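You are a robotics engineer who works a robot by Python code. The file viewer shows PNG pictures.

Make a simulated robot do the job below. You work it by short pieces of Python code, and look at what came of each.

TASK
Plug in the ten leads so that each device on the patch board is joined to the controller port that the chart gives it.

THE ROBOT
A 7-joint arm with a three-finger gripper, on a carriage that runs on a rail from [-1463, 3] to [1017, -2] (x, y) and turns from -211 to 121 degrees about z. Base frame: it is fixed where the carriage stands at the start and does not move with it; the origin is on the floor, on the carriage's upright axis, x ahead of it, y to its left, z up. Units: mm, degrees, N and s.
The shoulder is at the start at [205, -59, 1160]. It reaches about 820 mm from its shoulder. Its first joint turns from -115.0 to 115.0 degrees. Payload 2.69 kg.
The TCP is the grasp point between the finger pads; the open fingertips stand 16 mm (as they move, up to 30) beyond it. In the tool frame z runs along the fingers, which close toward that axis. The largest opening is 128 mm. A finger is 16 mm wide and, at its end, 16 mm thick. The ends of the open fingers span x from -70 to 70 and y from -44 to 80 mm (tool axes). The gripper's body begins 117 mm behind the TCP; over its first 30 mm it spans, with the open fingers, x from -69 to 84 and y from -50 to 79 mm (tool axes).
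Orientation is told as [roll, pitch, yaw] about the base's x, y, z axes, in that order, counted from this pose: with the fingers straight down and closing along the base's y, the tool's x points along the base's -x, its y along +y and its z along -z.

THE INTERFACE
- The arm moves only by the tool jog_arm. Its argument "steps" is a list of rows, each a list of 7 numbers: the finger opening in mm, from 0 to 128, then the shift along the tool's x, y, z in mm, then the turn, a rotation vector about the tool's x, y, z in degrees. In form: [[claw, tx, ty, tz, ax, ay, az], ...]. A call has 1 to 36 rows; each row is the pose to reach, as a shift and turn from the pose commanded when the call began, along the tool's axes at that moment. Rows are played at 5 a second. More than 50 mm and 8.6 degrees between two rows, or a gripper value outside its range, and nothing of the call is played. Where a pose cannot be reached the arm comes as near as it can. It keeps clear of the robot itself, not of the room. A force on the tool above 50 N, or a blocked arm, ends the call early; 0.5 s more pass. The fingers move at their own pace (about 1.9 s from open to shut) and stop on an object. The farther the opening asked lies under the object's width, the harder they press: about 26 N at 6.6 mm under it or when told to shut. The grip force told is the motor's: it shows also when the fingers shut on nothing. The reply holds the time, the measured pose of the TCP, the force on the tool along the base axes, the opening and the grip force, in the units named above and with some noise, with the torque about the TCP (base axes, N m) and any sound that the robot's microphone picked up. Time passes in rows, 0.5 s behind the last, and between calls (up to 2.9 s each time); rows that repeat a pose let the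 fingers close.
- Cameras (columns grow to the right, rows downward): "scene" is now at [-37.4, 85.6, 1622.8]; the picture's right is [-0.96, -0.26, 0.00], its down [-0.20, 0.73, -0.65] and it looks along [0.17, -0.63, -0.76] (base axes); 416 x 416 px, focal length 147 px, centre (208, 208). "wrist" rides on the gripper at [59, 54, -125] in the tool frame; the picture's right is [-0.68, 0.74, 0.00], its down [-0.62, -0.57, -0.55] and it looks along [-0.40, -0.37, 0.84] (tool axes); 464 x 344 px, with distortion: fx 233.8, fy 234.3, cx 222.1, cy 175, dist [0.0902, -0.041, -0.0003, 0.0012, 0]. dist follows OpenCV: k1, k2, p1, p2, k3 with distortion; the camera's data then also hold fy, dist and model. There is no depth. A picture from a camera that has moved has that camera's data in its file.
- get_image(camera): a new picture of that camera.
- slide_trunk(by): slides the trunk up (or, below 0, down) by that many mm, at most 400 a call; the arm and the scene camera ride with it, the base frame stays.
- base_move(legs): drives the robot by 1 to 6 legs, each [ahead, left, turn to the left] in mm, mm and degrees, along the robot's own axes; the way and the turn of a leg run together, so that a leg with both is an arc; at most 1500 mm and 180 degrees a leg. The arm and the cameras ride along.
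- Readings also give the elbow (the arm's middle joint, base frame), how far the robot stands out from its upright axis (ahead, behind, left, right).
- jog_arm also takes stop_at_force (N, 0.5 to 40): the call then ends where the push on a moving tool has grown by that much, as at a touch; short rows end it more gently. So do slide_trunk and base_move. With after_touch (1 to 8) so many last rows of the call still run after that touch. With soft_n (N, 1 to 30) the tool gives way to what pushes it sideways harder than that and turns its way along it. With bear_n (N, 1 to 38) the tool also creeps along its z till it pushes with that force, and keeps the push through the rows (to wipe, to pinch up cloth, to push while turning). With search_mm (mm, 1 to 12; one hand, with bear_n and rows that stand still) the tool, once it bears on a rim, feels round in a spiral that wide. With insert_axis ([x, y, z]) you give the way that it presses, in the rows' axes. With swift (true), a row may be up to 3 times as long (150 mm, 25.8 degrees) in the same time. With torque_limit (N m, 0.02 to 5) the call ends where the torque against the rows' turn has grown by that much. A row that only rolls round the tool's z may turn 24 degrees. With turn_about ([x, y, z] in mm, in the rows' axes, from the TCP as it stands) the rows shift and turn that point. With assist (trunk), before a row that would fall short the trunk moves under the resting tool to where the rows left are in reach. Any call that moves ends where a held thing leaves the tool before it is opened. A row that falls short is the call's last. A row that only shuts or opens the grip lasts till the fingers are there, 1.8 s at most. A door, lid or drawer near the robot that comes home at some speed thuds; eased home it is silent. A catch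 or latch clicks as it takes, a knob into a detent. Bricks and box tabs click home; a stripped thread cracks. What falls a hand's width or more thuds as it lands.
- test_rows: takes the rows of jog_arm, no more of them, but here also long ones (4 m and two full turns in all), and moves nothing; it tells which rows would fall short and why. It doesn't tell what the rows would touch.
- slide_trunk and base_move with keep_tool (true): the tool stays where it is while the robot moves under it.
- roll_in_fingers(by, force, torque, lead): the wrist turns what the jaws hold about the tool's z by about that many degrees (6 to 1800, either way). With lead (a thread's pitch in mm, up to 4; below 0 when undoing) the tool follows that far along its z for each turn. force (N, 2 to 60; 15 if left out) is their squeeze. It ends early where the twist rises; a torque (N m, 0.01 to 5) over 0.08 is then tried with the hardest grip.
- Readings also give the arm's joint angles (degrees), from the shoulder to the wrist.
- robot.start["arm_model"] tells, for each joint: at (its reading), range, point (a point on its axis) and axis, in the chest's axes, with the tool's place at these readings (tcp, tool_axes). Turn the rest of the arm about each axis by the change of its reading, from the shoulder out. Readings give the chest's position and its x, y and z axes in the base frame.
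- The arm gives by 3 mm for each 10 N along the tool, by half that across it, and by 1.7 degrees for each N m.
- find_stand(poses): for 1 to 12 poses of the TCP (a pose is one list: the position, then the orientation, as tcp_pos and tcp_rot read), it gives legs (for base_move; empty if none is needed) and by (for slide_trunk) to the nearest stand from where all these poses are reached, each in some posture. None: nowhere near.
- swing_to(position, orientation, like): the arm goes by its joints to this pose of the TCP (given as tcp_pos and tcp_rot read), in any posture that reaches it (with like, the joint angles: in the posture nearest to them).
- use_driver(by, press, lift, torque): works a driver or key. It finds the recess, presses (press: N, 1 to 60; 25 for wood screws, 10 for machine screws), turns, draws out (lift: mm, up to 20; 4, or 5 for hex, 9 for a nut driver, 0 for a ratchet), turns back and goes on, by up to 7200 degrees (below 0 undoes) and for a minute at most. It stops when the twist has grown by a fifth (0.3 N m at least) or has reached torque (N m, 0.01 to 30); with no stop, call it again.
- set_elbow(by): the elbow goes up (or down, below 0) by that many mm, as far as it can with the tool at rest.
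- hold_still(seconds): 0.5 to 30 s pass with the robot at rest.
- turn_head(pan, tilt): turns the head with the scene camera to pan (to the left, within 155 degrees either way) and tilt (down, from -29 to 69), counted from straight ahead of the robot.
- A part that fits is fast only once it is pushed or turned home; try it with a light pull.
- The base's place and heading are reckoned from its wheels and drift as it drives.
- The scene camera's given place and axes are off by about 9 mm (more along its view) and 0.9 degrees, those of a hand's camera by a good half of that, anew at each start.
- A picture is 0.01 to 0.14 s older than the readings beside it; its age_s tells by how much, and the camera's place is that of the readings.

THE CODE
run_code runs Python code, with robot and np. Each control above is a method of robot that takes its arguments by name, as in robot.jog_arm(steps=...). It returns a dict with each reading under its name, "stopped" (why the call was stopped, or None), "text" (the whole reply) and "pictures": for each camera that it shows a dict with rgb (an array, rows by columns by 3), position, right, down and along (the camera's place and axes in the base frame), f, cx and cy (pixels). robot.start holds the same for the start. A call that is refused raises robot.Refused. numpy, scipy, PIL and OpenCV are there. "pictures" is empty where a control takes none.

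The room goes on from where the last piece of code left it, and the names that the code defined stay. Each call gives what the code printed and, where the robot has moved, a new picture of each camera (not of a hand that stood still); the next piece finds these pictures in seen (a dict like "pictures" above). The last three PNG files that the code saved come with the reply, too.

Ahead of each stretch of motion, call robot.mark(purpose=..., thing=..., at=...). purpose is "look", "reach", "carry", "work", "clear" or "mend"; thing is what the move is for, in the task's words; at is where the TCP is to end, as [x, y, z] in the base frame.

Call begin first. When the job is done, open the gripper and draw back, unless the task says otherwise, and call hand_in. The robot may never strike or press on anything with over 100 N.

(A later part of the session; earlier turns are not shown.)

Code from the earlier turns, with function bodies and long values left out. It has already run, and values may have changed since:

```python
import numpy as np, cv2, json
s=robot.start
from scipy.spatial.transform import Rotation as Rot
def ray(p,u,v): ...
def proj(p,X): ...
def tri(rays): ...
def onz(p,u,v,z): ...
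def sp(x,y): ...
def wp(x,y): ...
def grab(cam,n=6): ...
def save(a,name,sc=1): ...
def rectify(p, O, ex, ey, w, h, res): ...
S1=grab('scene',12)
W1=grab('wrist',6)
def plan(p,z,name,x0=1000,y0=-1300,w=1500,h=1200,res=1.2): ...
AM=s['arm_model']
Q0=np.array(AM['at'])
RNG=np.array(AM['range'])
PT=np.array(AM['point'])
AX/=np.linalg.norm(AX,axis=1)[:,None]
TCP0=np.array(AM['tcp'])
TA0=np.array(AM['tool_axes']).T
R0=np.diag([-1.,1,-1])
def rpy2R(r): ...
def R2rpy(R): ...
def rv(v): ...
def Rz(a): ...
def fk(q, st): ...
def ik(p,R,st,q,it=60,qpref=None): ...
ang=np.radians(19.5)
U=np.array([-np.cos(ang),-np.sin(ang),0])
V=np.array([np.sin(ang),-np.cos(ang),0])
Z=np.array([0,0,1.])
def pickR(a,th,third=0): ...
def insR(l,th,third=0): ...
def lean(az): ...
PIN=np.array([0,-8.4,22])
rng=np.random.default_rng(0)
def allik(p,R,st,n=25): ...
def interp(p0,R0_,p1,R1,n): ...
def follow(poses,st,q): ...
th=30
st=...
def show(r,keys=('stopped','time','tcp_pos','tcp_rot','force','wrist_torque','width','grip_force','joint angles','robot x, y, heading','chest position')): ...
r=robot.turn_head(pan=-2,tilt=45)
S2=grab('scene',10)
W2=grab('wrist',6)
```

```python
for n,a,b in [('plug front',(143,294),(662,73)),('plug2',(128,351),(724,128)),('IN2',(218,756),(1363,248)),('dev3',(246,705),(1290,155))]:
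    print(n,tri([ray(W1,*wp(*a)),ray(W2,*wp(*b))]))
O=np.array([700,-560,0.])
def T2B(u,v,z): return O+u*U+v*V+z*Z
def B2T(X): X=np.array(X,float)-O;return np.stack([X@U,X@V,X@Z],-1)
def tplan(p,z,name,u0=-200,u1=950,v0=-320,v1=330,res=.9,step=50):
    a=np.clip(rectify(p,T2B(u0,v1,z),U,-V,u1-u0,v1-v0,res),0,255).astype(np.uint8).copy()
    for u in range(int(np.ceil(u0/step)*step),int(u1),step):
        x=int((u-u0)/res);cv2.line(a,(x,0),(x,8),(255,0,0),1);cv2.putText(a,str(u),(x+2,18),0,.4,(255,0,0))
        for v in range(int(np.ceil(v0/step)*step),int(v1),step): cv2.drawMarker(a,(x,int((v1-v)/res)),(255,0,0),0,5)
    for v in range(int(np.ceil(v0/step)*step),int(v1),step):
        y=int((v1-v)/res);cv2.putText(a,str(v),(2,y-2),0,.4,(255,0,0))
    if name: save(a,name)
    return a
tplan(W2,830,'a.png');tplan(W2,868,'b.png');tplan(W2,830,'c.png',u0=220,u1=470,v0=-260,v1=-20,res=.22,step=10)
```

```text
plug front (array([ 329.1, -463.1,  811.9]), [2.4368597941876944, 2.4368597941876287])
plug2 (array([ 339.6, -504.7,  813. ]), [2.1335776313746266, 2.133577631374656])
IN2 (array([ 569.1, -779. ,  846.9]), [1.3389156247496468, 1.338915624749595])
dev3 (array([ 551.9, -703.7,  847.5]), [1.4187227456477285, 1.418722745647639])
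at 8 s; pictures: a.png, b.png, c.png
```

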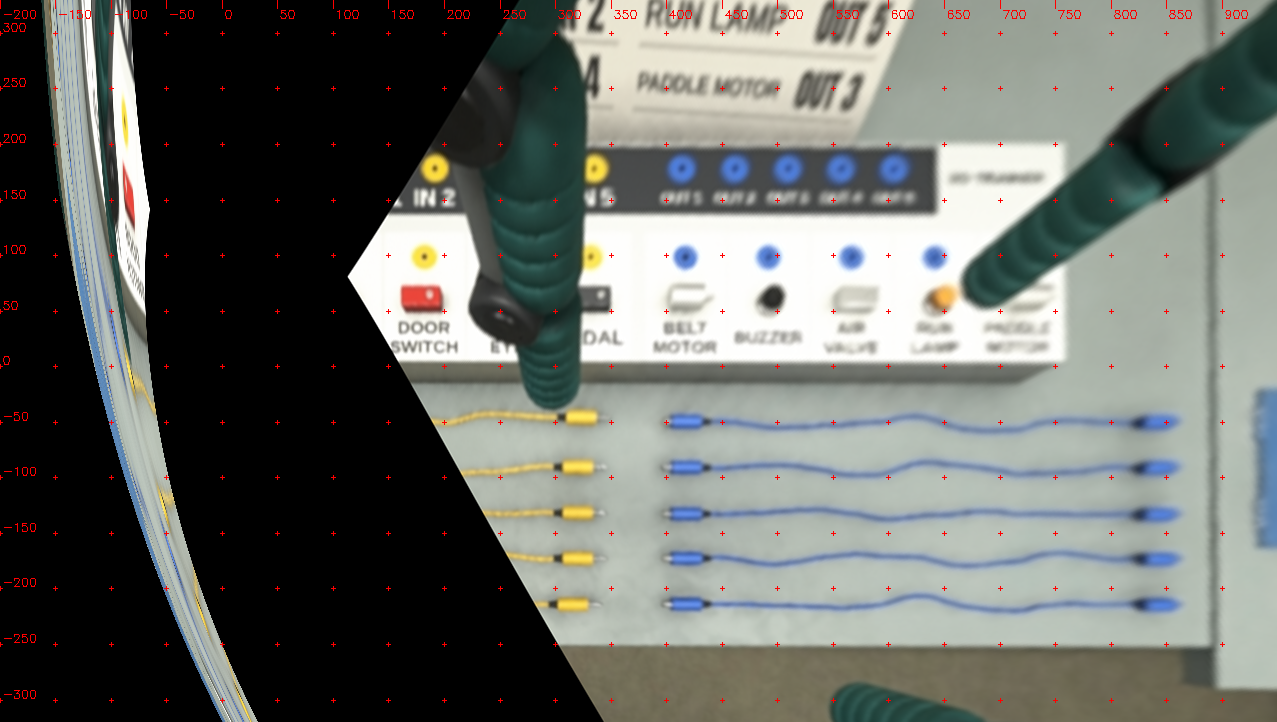

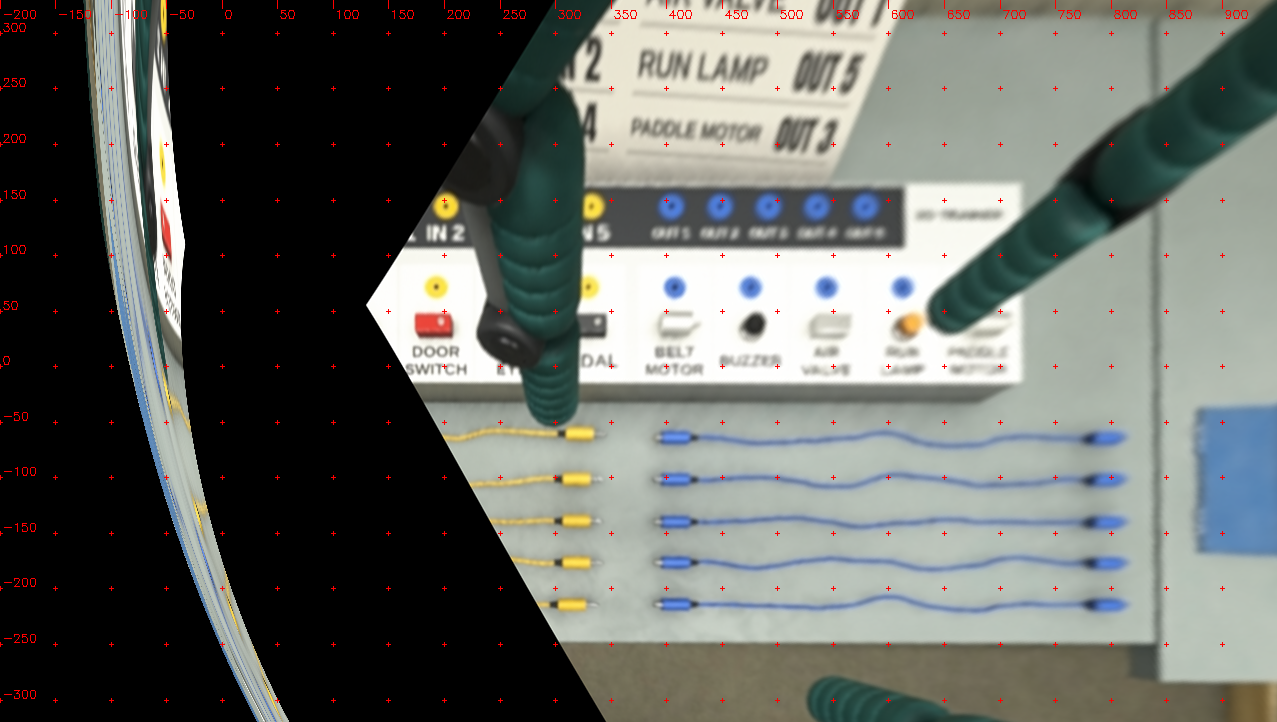

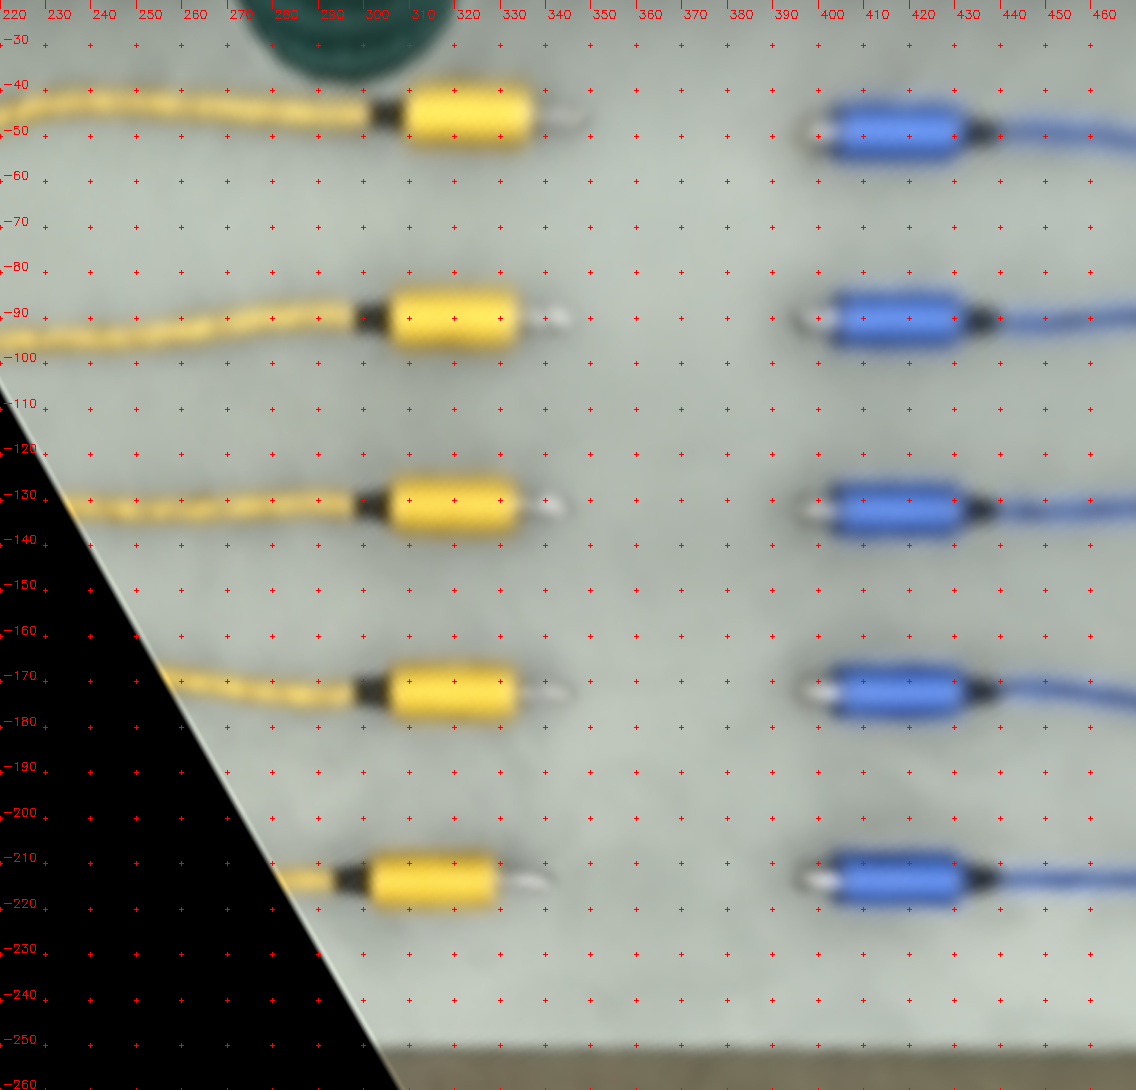

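```python
r=robot.get_image(camera='wrist');print(r['text'],r['taken'])
Rt=rpy2R([0,0,-87.8]);pt=np.array([286.7,-521.6,1145.7])
CAMT=dict(W2);CAMT['position']=Rt.T@(W2['position']-pt)
for k in ('right','down','along'): CAMT[k]=Rt.T@W2[k]
np.set_printoptions(precision=3,suppress=True)
print({k:CAMT[k] for k in ('position','right','down','along')})
Rt0=rpy2R([-0.05,0,0]);print(Rt0.T@(W1['position']-np.array([512.8,-191.7,1146.2])),[Rt0.T@W1[k] for k in ('right','down','along')])
np.set_printoptions(precision=1,suppress=True)
def onplane(p,u,v,n,c):
    o,d=ray(p,u,v);n=np.array(n,float);return o+d*(c-o@n)/(d@n)
for n,(x,y),c in [('tip',(975,240),0),('knuckle',(1112,212),12),('base',(1400,315),14),('mid',(1190,350),0),('lower',(1390,700),0)]:
    print(n,onplane(CAMT,*wp(x,y),[1,0,0],c))
n2=np.array([.5,.866,0])
for n,(x,y),c in [('tip',(340,393),0),('knuckle',(192,425),12),('base',(-15,600),14),('mid',(150,570),0)]:
    X=onplane(CAMT,*wp(x,y),n2,c);print(n,X,X@np.array([.866,-.5,0]))
a=np.clip(W2['rgb'],0,255).astype(np.uint8);a=cv2.resize(a,None,fx=3,fy=3,interpolation=cv2.INTER_CUBIC)
for az in (90,-30,210):
    for z in (8,-10,-30):
        c=np.array([72*np.cos(np.radians(az)),72*np.sin(np.radians(az)),z]);uv=proj(CAMT,c)[0]
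        d=np.linalg.norm(c-CAMT['position']);cv2.circle(a,tuple(((uv+.5)*3-.5).astype(int)),int(3*8*234/((c-CAMT['position'])@CAMT['along'])),(255,0,0),1)
save(a,'a.png')
```

```text
taken 
{'position': array([  61.307,   55.695, -125.8  ]), 'right': array([-0.677,  0.736, -0.001]), 'down': array([-0.615, -0.566, -0.549]), 'along': array([-0.404, -0.371,  0.836])}
[  59.9     55.792 -124.349] [array([-0.676,  0.737, -0.002]), array([-0.617, -0.566, -0.547]), array([-0.404, -0.368,  0.837])]
tip [ 0.  78.5 17.9]
knuckle [ 12.   84.3 -30.2]
base [ 14.   83.  -73.7]
mid [ -0.   79.9 -45.7]
lower [  0.   66.6 -90.1]
tip [ 64.4 -37.2  18.6] 74.38233325381543
knuckle [ 75.2 -29.6 -25.6] 79.91401878714026
base [ 73.4 -26.2 -68.4] 76.63564419174817
mid [ 65.5 -37.8 -45.2] 75.61795474291968
at 8 s; pictures: a.png
```

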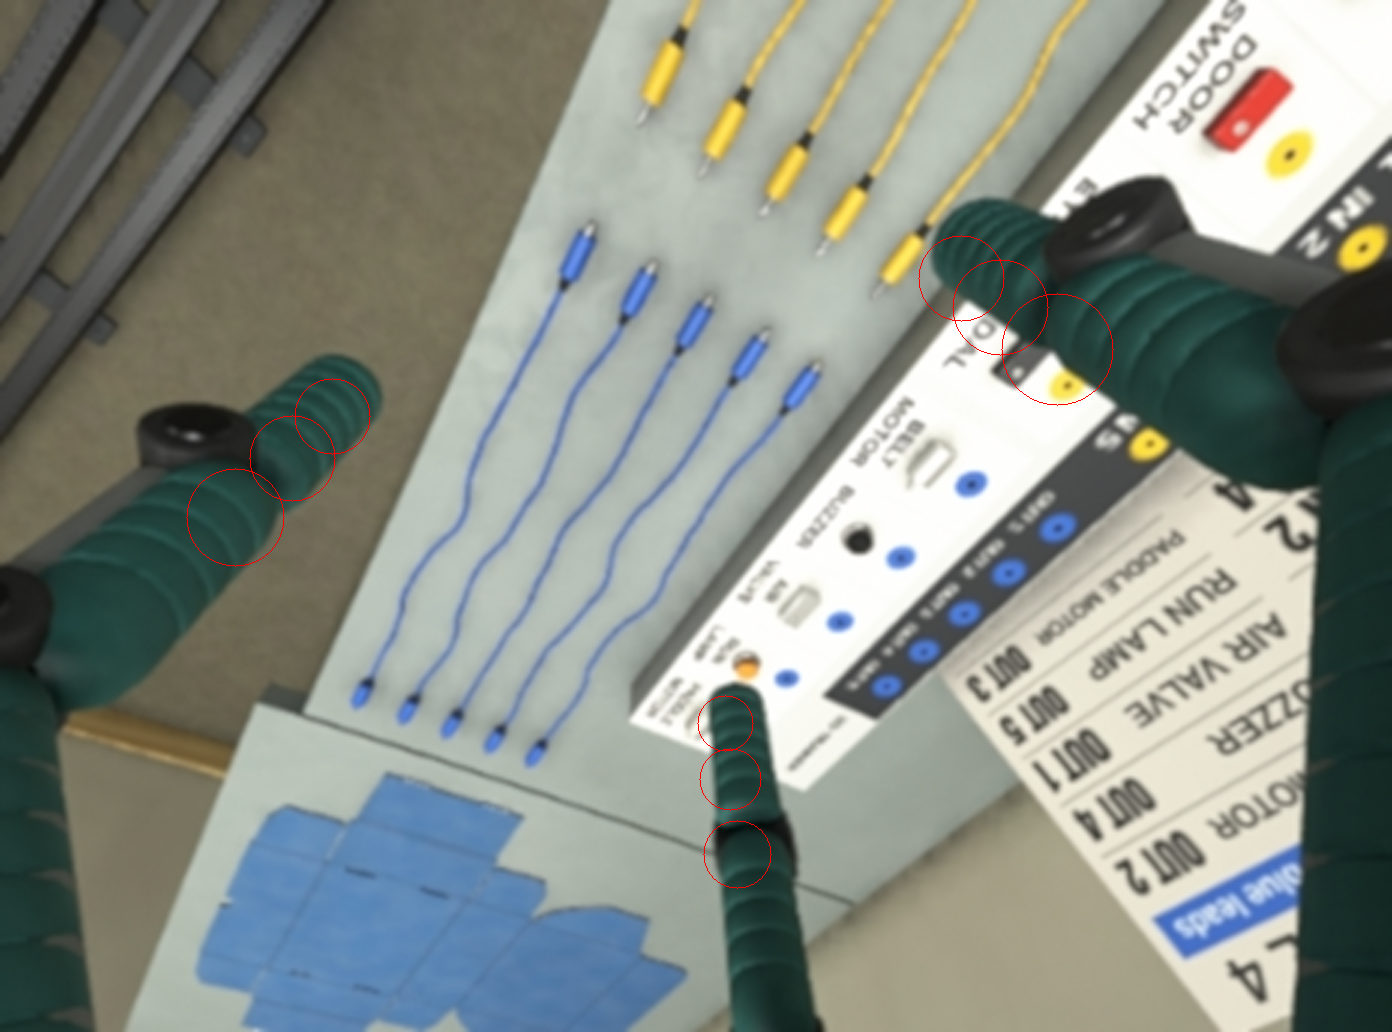

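```python
import time
LAST={'r':r}
PICS=[]
def upd(r):
    if 'tcp_pos' in r: LAST['r']=r
    return r
def cur():
    r=LAST['r'];return np.array(r['tcp_pos'],float),rpy2R(r['tcp_rot'])
def stand():
    r=LAST['r'];c=r['chest position'];return (c[0],c[1],r['robot x, y, heading'][2],c[2])
GW={'w':128.}
def mkpath(wps,v=38,w=6.5,sm=3,start=None,gs=14):
    # wps: list of (p,R,width); returns list of (p,R,width) at 5 per second, corners rounded, eased at both ends
    p,R=start if start is not None else cur();g=GW['w'];D=20
    P=[p];Qs=[Rot.from_matrix(R).as_quat()];G=[g]
    for p1,R1,g1 in wps:
        p1=np.array(p1,float);g1=g if g1 is None else g1
        om=Rot.from_matrix(R1@R.T).as_rotvec()
        n=max(1,int(np.ceil(D*max(np.linalg.norm(p1-p)/v,np.degrees(np.linalg.norm(om))/w))))
        t=np.arange(1,n+1)/n
        P+=list(p+(p1-p)*t[:,None]);G+=list(g+(g1-g)*t)
        for q in (Rot.from_rotvec(om*t[:,None])*Rot.from_matrix(R)).as_quat():
            Qs.append(q if q@Qs[-1]>0 else -q)
        p,R,g=p1,R1,g1
    A=np.c_[np.array(P),np.array(Qs),np.array(G)]
    k=max(1,int(sm*D))
    A=np.r_[np.repeat(A[:1],k,0),A,np.repeat(A[-1:],k,0)]
    ker=np.hanning(k+2)[1:-1];ker/=ker.sum()
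    A=np.stack([np.convolve(A[:,i],ker,'valid') for i in range(8)],1)
    n=max(1,int(np.ceil((len(A)-1)/D)));idx=np.round(np.linspace(0,len(A)-1,n+1)[1:]).astype(int)
    return [(A[i,:3],Rot.from_quat(A[i,3:7]).as_matrix(),A[i,7]) for i in idx]
def torows(path,start=None):
    p0,R0_=start if start is not None else cur()
    return [[float(np.clip(g,0,128))]+[float(x) for x in R0_.T@(p-p0)]+[float(x) for x in np.degrees(Rot.from_matrix(R0_.T@R).as_rotvec())] for p,R,g in path]
def simq(path):
    q=np.array(LAST['r']['joint angles']);st=stand();out=[];worst=0
    for p,R,g in path:
        q,e=ik(p,R,st,q);out.append(q);worst=max(worst,e)
    return np.array(out),worst
def go(wps,v=38,w=6.5,sm=3,test=True,dry=False,**kw):
    path=mkpath(wps,v,w,sm);rows=torows(path)
    if dry or test:
        t=robot.test_rows(steps=rows[:36])
        if dry:
            qs,wo=simq(path);print(len(rows),'rows;',t['text'],'| model',qs[-1],round(wo,1),'max step',np.abs(np.diff(qs,axis=0)).max(0) if len(qs)>1 else '');return t
    assert len(rows)<=36,len(rows)
    r=upd(robot.jog_arm(steps=rows,**kw));GW['w']=rows[-1][0]
    p,R=cur();e=np.linalg.norm(p-path[-1][0]);ea=np.degrees(np.linalg.norm(Rot.from_matrix(R@path[-1][1].T).as_rotvec()))
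    print('go',len(rows),'rows; stopped',r['stopped'],'err %.1f mm %.1f deg'%(e,ea),'F',r['force'],'w',r['width'],r['grip_force'],'q',r['joint angles'],'chest',r['chest position'][2])
    return r
def shot(n=5):
    p=grab('wrist',n);p['tcp']=cur();p['width']=LAST['r']['width'];p['q']=LAST['r']['joint angles'];PICS.append(p);return p
robot.mark(purpose='reach',thing='left plug of the first yellow lead',at=[770,-470,850])
r=upd(robot.slide_trunk(by=-150));show(r)
Wa=shot();save(Wa['rgb'],'a.png',3)
Rm=pickR(-U,62)
go([(T2B(170,-20,985),Rm,50)],dry=True)
```

```text
{'stopped': None, 'time': 10.8, 'tcp_pos': [287.7, -519.2, 997.4], 'tcp_rot': [0.0, -0.1, -87.8], 'force': [0.2, 0.3, -0.1], 'wrist_torque': [-0.01, 0.01, -0.03], 'width': 128.0, 'grip_force': 0.0, 'joint angles': [22.3, 1.1, 13.1, 91.4, -26.5, 89.8, -49.9], 'robot x, y, heading': [460.2, 2.2, -87.9], 'chest position': [459.6, 0.3, 1029.6]}
10 rows; every row is in reach | model [ 12.6  -7.3  34.9  66.8  -9.5 109.3 -60.6] 0.0 max step [1.4 1.4 4.  4.7 2.6 2.8 1.6]
at 11 s; pictures: scene, wrist, a.png
```

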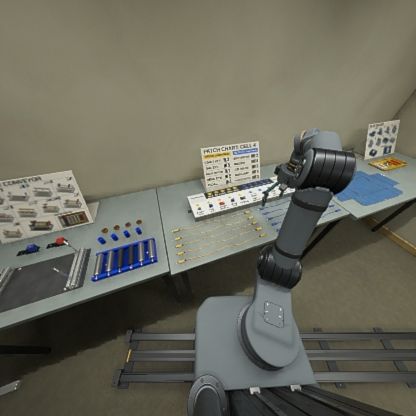

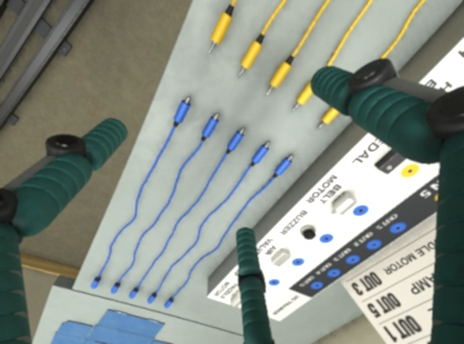

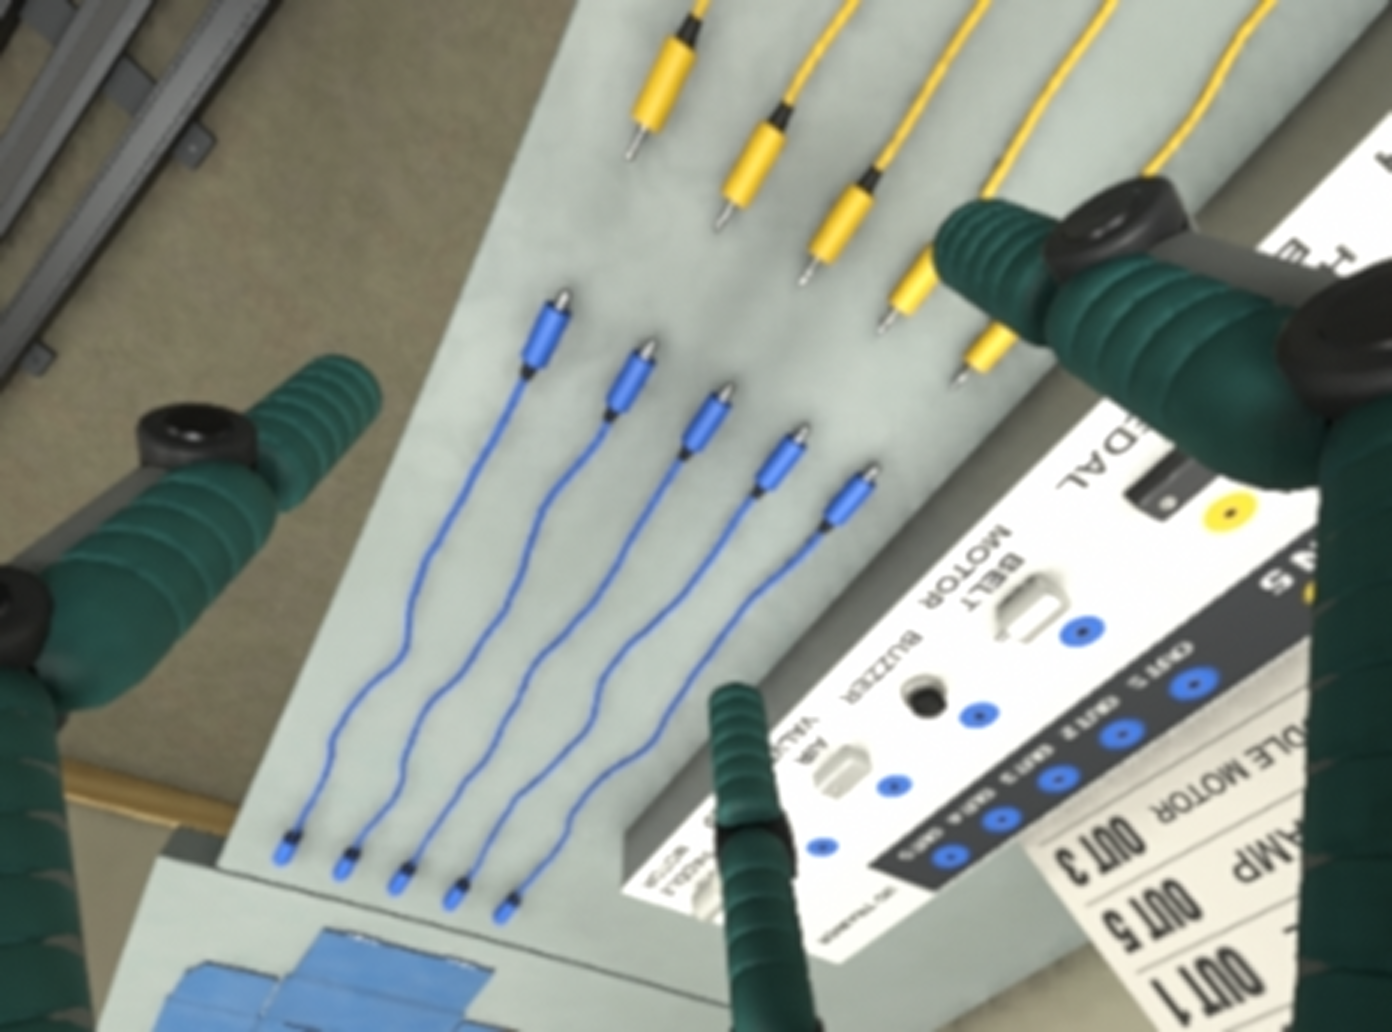

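```python
def camat(p,R,C=None):
    C=C or CAMT;d=dict(C);d['position']=p+R@C['position']
    for k in ('right','down','along'): d[k]=R@C[k]
    return d
for n,a,b in [('plug1',(662,73),(665,85)),('b1',(578,255),(546,335)),('b5',(803,386),(850,500)),('belt',(971,484),(1083,631)),('out1',(1057,528),(1194,684)),('pedal',(1067,385),(1230,513)),('out5',(887,686),(950,857))]:
    X,e=tri([ray(W2,*wp(*a)),ray(Wa,*wp(*b))]);print(n,B2T(X),np.round(e,1))
# chart corners from the two scene pictures
for n,a,b in [('TL',(332,90),(558,396)),('TR',(793,88),(820,355))]:
    X,e=tri([ray(S1,120+(a[0]+.5)/9-.5,130+(a[1]+.5)/9-.5),ray(S2,90+(b[0]+.5)/5-.5,90+(b[1]+.5)/5-.5)]);print(n,B2T(X),np.round(e,1))
pts=[T2B(*x) for x in [(170,270,1080),(360,270,1080),(170,225,870),(360,225,870),(35,90,855),(330,90,855),(145,165,855),(-100,-45,820)]]
for pos,R in [((330,-40,1010),pickR(-U,62)),((300,-60,1000),pickR(-U,62)),((280,-60,1000),pickR(-U+.5*V,55)),((250,-40,1000),pickR(-U+.7*V,55))]:
    print(pos,proj(camat(T2B(*pos),R),pts).round().astype(int).tolist())
print(B2T(cur()[0]))
```

```text
plug1 [ 313.6 -212.9  855.2] [1.2 1.2]
b1 [ 421.9 -212.1  807.5] [0.8 0.8]
b5 [418.4 -43.4 817. ] [0.2 0.2]
belt [410.8  85.7 849. ] [0.9 0.9]
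out1 [408.4 162.5 848.2] [0.8 0.8]
pedal [329.6  84.8 850.2] [0.5 0.5]
out5 [592.1 163.6 847.2] [0.4 0.4]
TL [ 154.2  366.5 1086.6] [0.2 0.2]
TR [ 566.8  345.7 1086.2] [2.3 2.3]
(330, -40, 1010) [[570, 262], [462, 430], [365, 182], [292, 272], [374, 56], [246, 207], [350, 145], [370, -84]]
(300, -60, 1000) [[564, 299], [450, 460], [365, 205], [291, 297], [373, 81], [244, 233], [349, 168], [370, -61]]
(280, -60, 1000) [[581, 144], [536, 334], [358, 135], [329, 247], [314, 14], [262, 216], [329, 109], [244, -131]]
(250, -40, 1000) [[578, 118], [540, 319], [345, 124], [327, 241], [282, 4], [255, 222], [311, 102], [185, -145]]
[ 375.  -176.1  997.4]
at 11 s; pictures: none, as the robot has not moved
```

```python
S3=grab('scene',12);save(S3['rgb'][135:225,180:290],'c.png',10)
r=go([(T2B(215,-55,995),pickR(-U,58),40)],v=30,w=5)
Wb=shot();save(Wb['rgb'],'a.png',3)
print(Wb['position'],cur()[1].T@(Wb['position']-cur()[0]))
```

```text
go 11 rows; stopped None err 2.8 mm 0.2 deg F [-0.2, -0.3, 0.2] w 41.0 0.0 q [19.2, -6.9, 34.3, 68.2, -10.8, 115.4, -70.0] chest 1029.6
[ 442.5 -531.7 1129.5] [  59.5   54.8 -125.7]
at 13 s; pictures: scene, wrist, c.png, a.png
```

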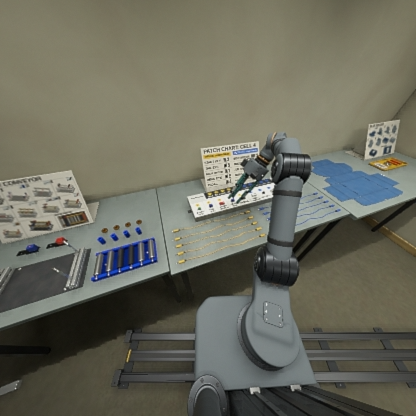

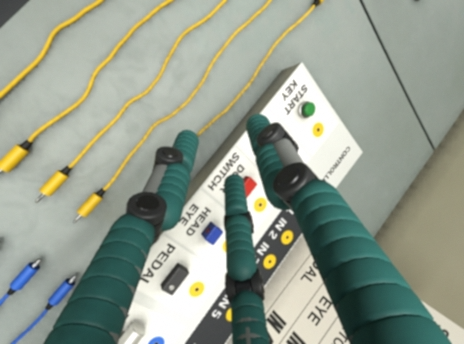

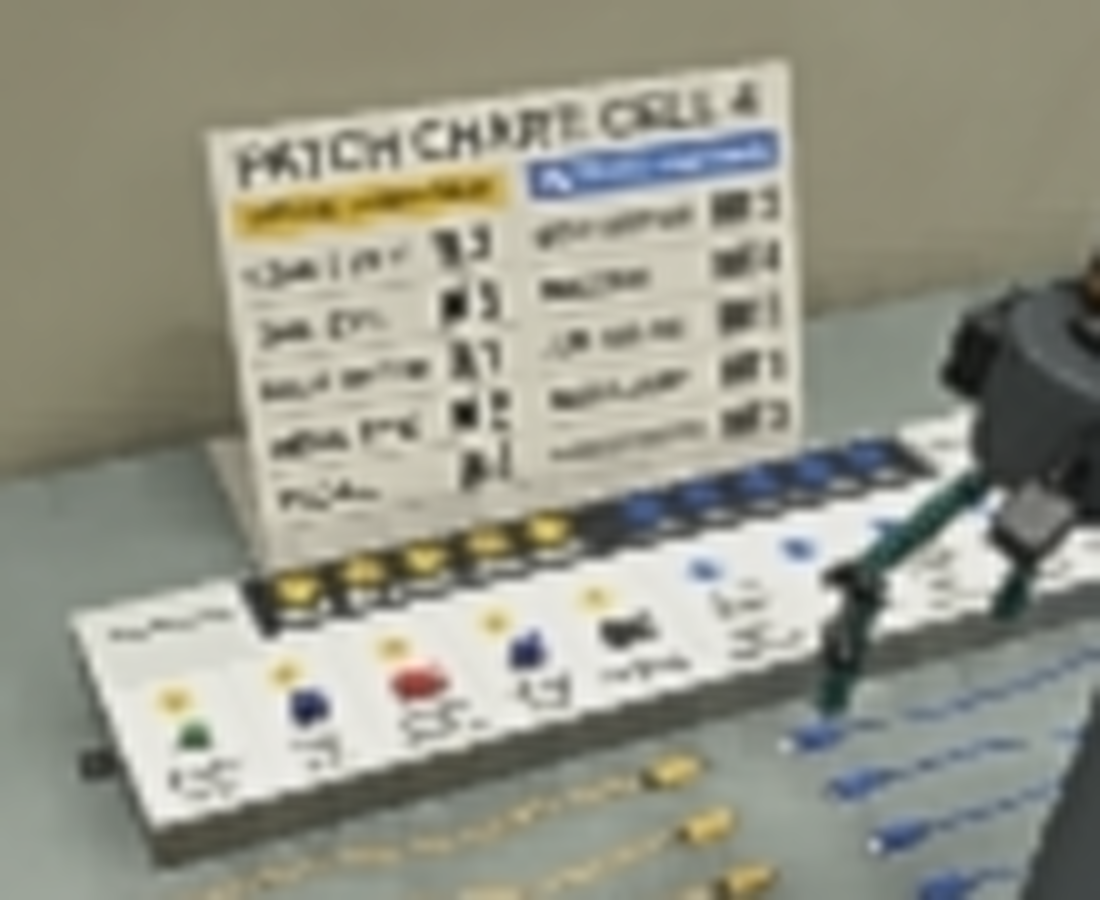

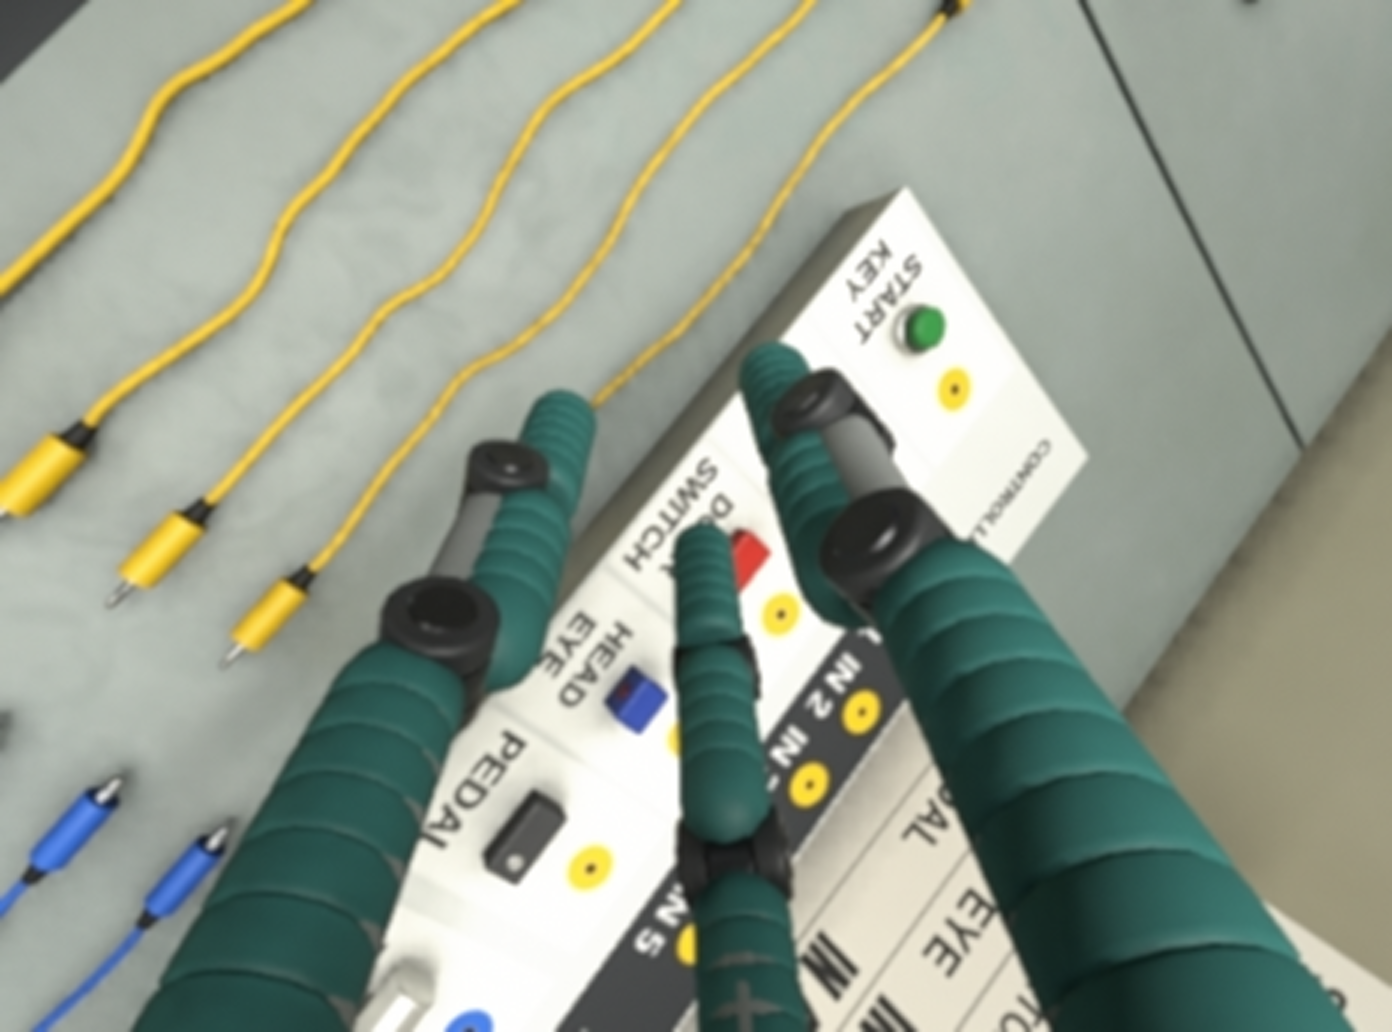

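```python
np.set_printoptions(precision=2,suppress=True)
for i in range(4):
    p=robot.get_image(camera='wrist')['pictures']['wrist'];print(p['position'],p['along'].round(4).tolist())
print(LAST['r']['tcp_pos'],LAST['r']['tcp_rot'],T2B(215,-55,995),R2rpy(pickR(-U,58)))
print('fk',fk(LAST['r']['joint angles'],stand())[0],R2rpy(fk(LAST['r']['joint angles'],stand())[1]))
np.set_printoptions(precision=1,suppress=True)
for n,L in [('relief L1',[(W1,(618,690)),(Wb,(950,8))]),('D1',[(W1,(417,753)),(Wb,(955,389))]),('D3',[(W1,(246,705)),(W2,(1290,155)),(Wb,(781,613))]),('D5',[(Wa,(1230,513)),(W2,(1067,385)),(Wb,(590,868))]),('IN2',[(W1,(218,756)),(W2,(1363,248)),(Wb,(861,712))]),('cornerFL',[(W1,(497,703)),(Wb,(906,186))]),('cornerBL',[(W1,(427,827)),(Wb,(1088,456))]),('b1',[(W2,(803,386)),(Wa,(850,500)),(Wb,(180,882))]),('y3',[(W2,(785,175)),(Wa,(840,226)),(Wb,(35,472))]),('y2',[(W2,(845,215)),(Wb,(160,550))]),('pedaltop',[(W2,(1017,373)),(Wa,(1168,503)),(Wb,(515,862))])]:
    X,e=tri([ray(p,*wp(*a)) for p,a in L]);print(n,B2T(X),np.round(e,1))
tplan(Wb,849,'a.png',u0=-150,u1=500,v0=-250,v1=300,res=.55)
tplan(W1,812,'b.png',u0=-200,u1=450,v0=-280,v1=270,res=.55)
```

```text
[ 442.5 -531.7 1129.5] [0.2536, -0.3407, -0.9053]
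[ 442.5 -531.7 1129.5] [0.2536, -0.3407, -0.9053]
[ 442.5 -531.7 1129.5] [0.2536, -0.3407, -0.9053]
[ 442.5 -531.7 1129.5] [0.2536, -0.3407, -0.9053]
[481.0, -581.5, 993.9] [31.9, -0.1, -70.7] [ 478.97 -579.92  995.  ] [ 32.    0.  -70.5]
fk [ 480.38 -580.03  993.51] [ 32.02  -0.03 -70.64]
relief L1 [-99.7 -28.4 805.9] [3.7 3.7]
D1 [ 42.7  91.7 841.7] [2.8 2.8]
D3 [187.8  88.9 845.9] [2.  1.8 2. ]
D5 [330.1  83.1 853.8] [2.  0.8 2.8]
IN2 [197.1 166.  845.8] [2.  2.1 2.8]
cornerFL [  1.    0.8 839.8] [3. 3.]
cornerBL [  1.  193.3 840.6] [2.1 2.1]
b1 [417.8 -44.8 823.9] [1.4 2.6 4. ]
y3 [ 312.1 -149.3  890.6] [ 9.2  3.7 12.4]
y2 [ 309.4 -115.8  896.7] [11.1 11.1]
pedaltop [338.   43.3 866.6] [0.9 1.9 2.6]
at 13 s; pictures: a.png, b.png
```

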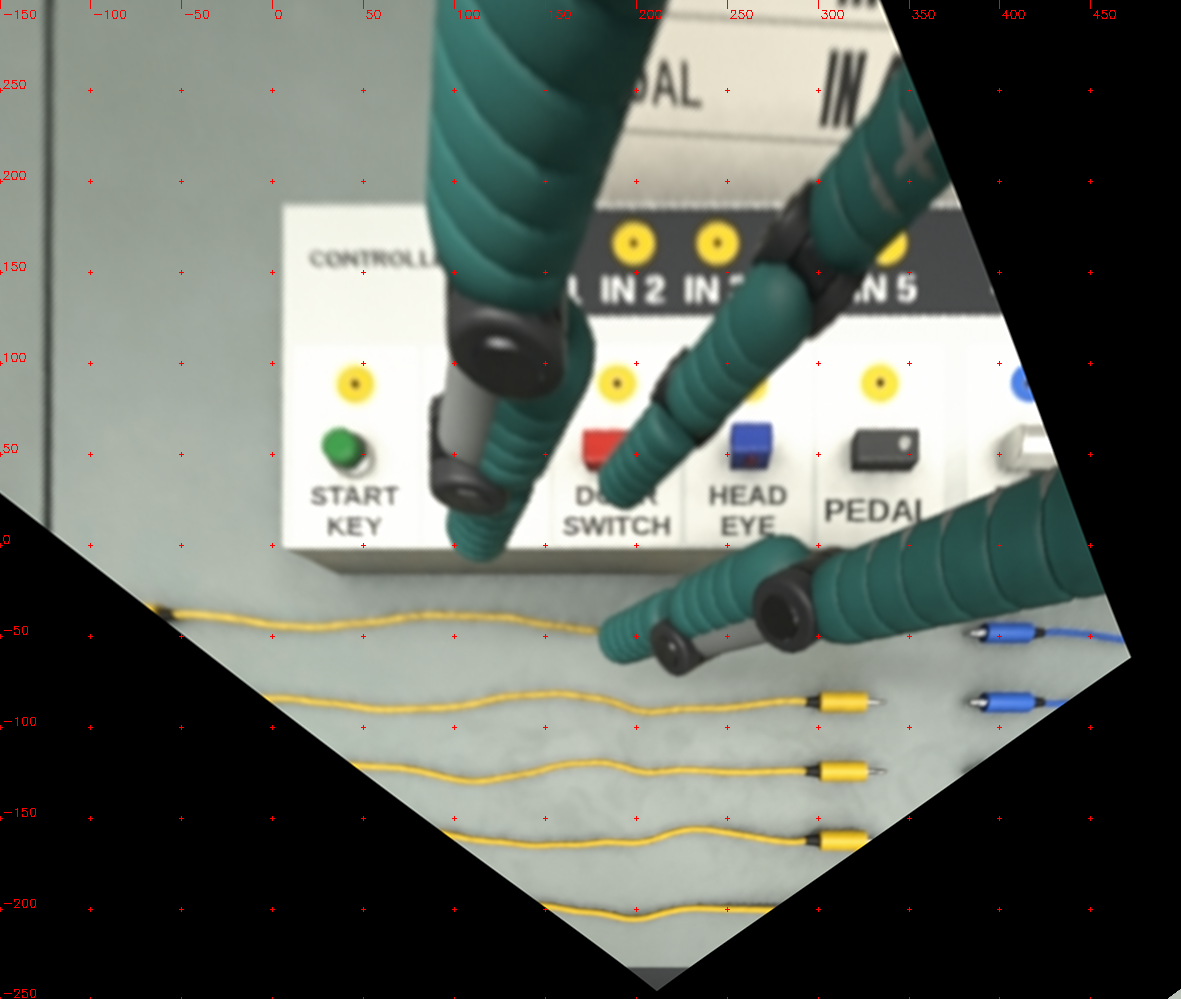

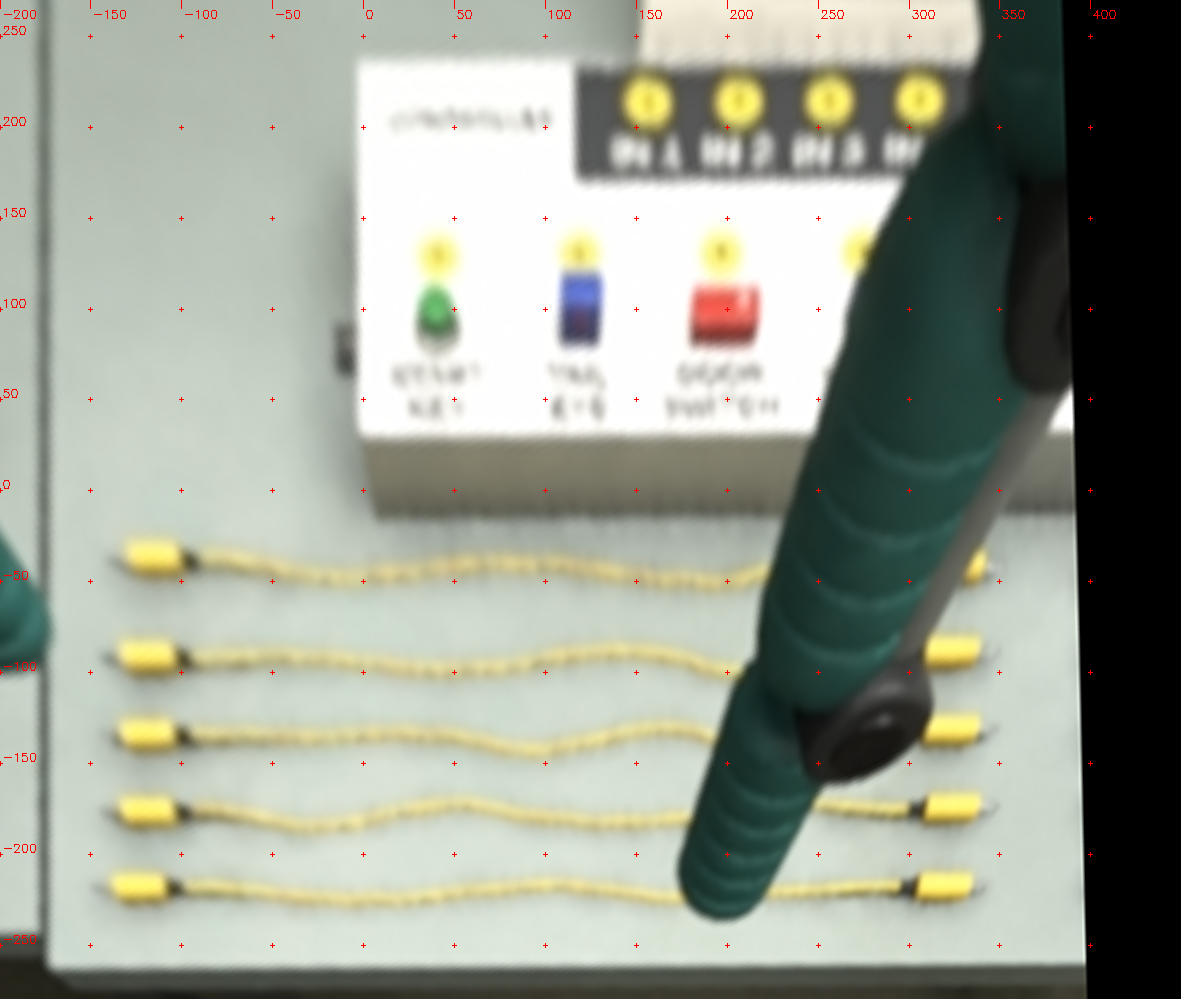

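```python
CPOS=np.array([60.2,55.4,-125.3])
CROT=np.stack([CAMT['right'],CAMT['down'],CAMT['along']],1)
u_,s_,vt=np.linalg.svd(CROT);CROT=u_@vt
def toolfromcam(p):
    C=np.stack([p['right'],p['down'],p['along']],1);u_,s_,vt=np.linalg.svd(C);C=u_@vt
    R=C@CROT.T;return np.array(p['position'])-R@CPOS,R
def cur():
    return toolfromcam(robot.get_image(camera='wrist')['pictures']['wrist'])
Rp=pickR(-U,30)
P=T2B(-110,-36,812)-45*Rp[:,2]+28*Z
go([(P-Rp@PIN,Rp,30)],dry=True)
r=go([(P-Rp@PIN,Rp,30)],v=32,w=5)
Wc=shot();save(Wc['rgb'],'a.png',3)
print(cur()[0],r['tcp_pos'],P-Rp@PIN)
S4=grab('scene',8);save(S4['rgb'][130:290,130:310],'c.png',6)
```

```text
11 rows; every row is in reach | model [  3.2  -9.3  45.5 104.9  41.4  82.3 -82.4] 0.0 max step [2.1 0.6 3.3 7.2 6.8 6.3 4. ]
go 13 rows; stopped None err 3.5 mm 0.3 deg F [-0.3, 0.6, 0.3] w 31.1 0.0 q [3.4, -9.2, 44.9, 106.2, 41.6, 82.2, -82.9] chest 1029.6
[ 739.6 -504.2  881.6] [738.4, -504.0, 882.5] [ 740.9 -507.3  880.8]
at 16 s; pictures: scene, wrist, a.png, c.png
```

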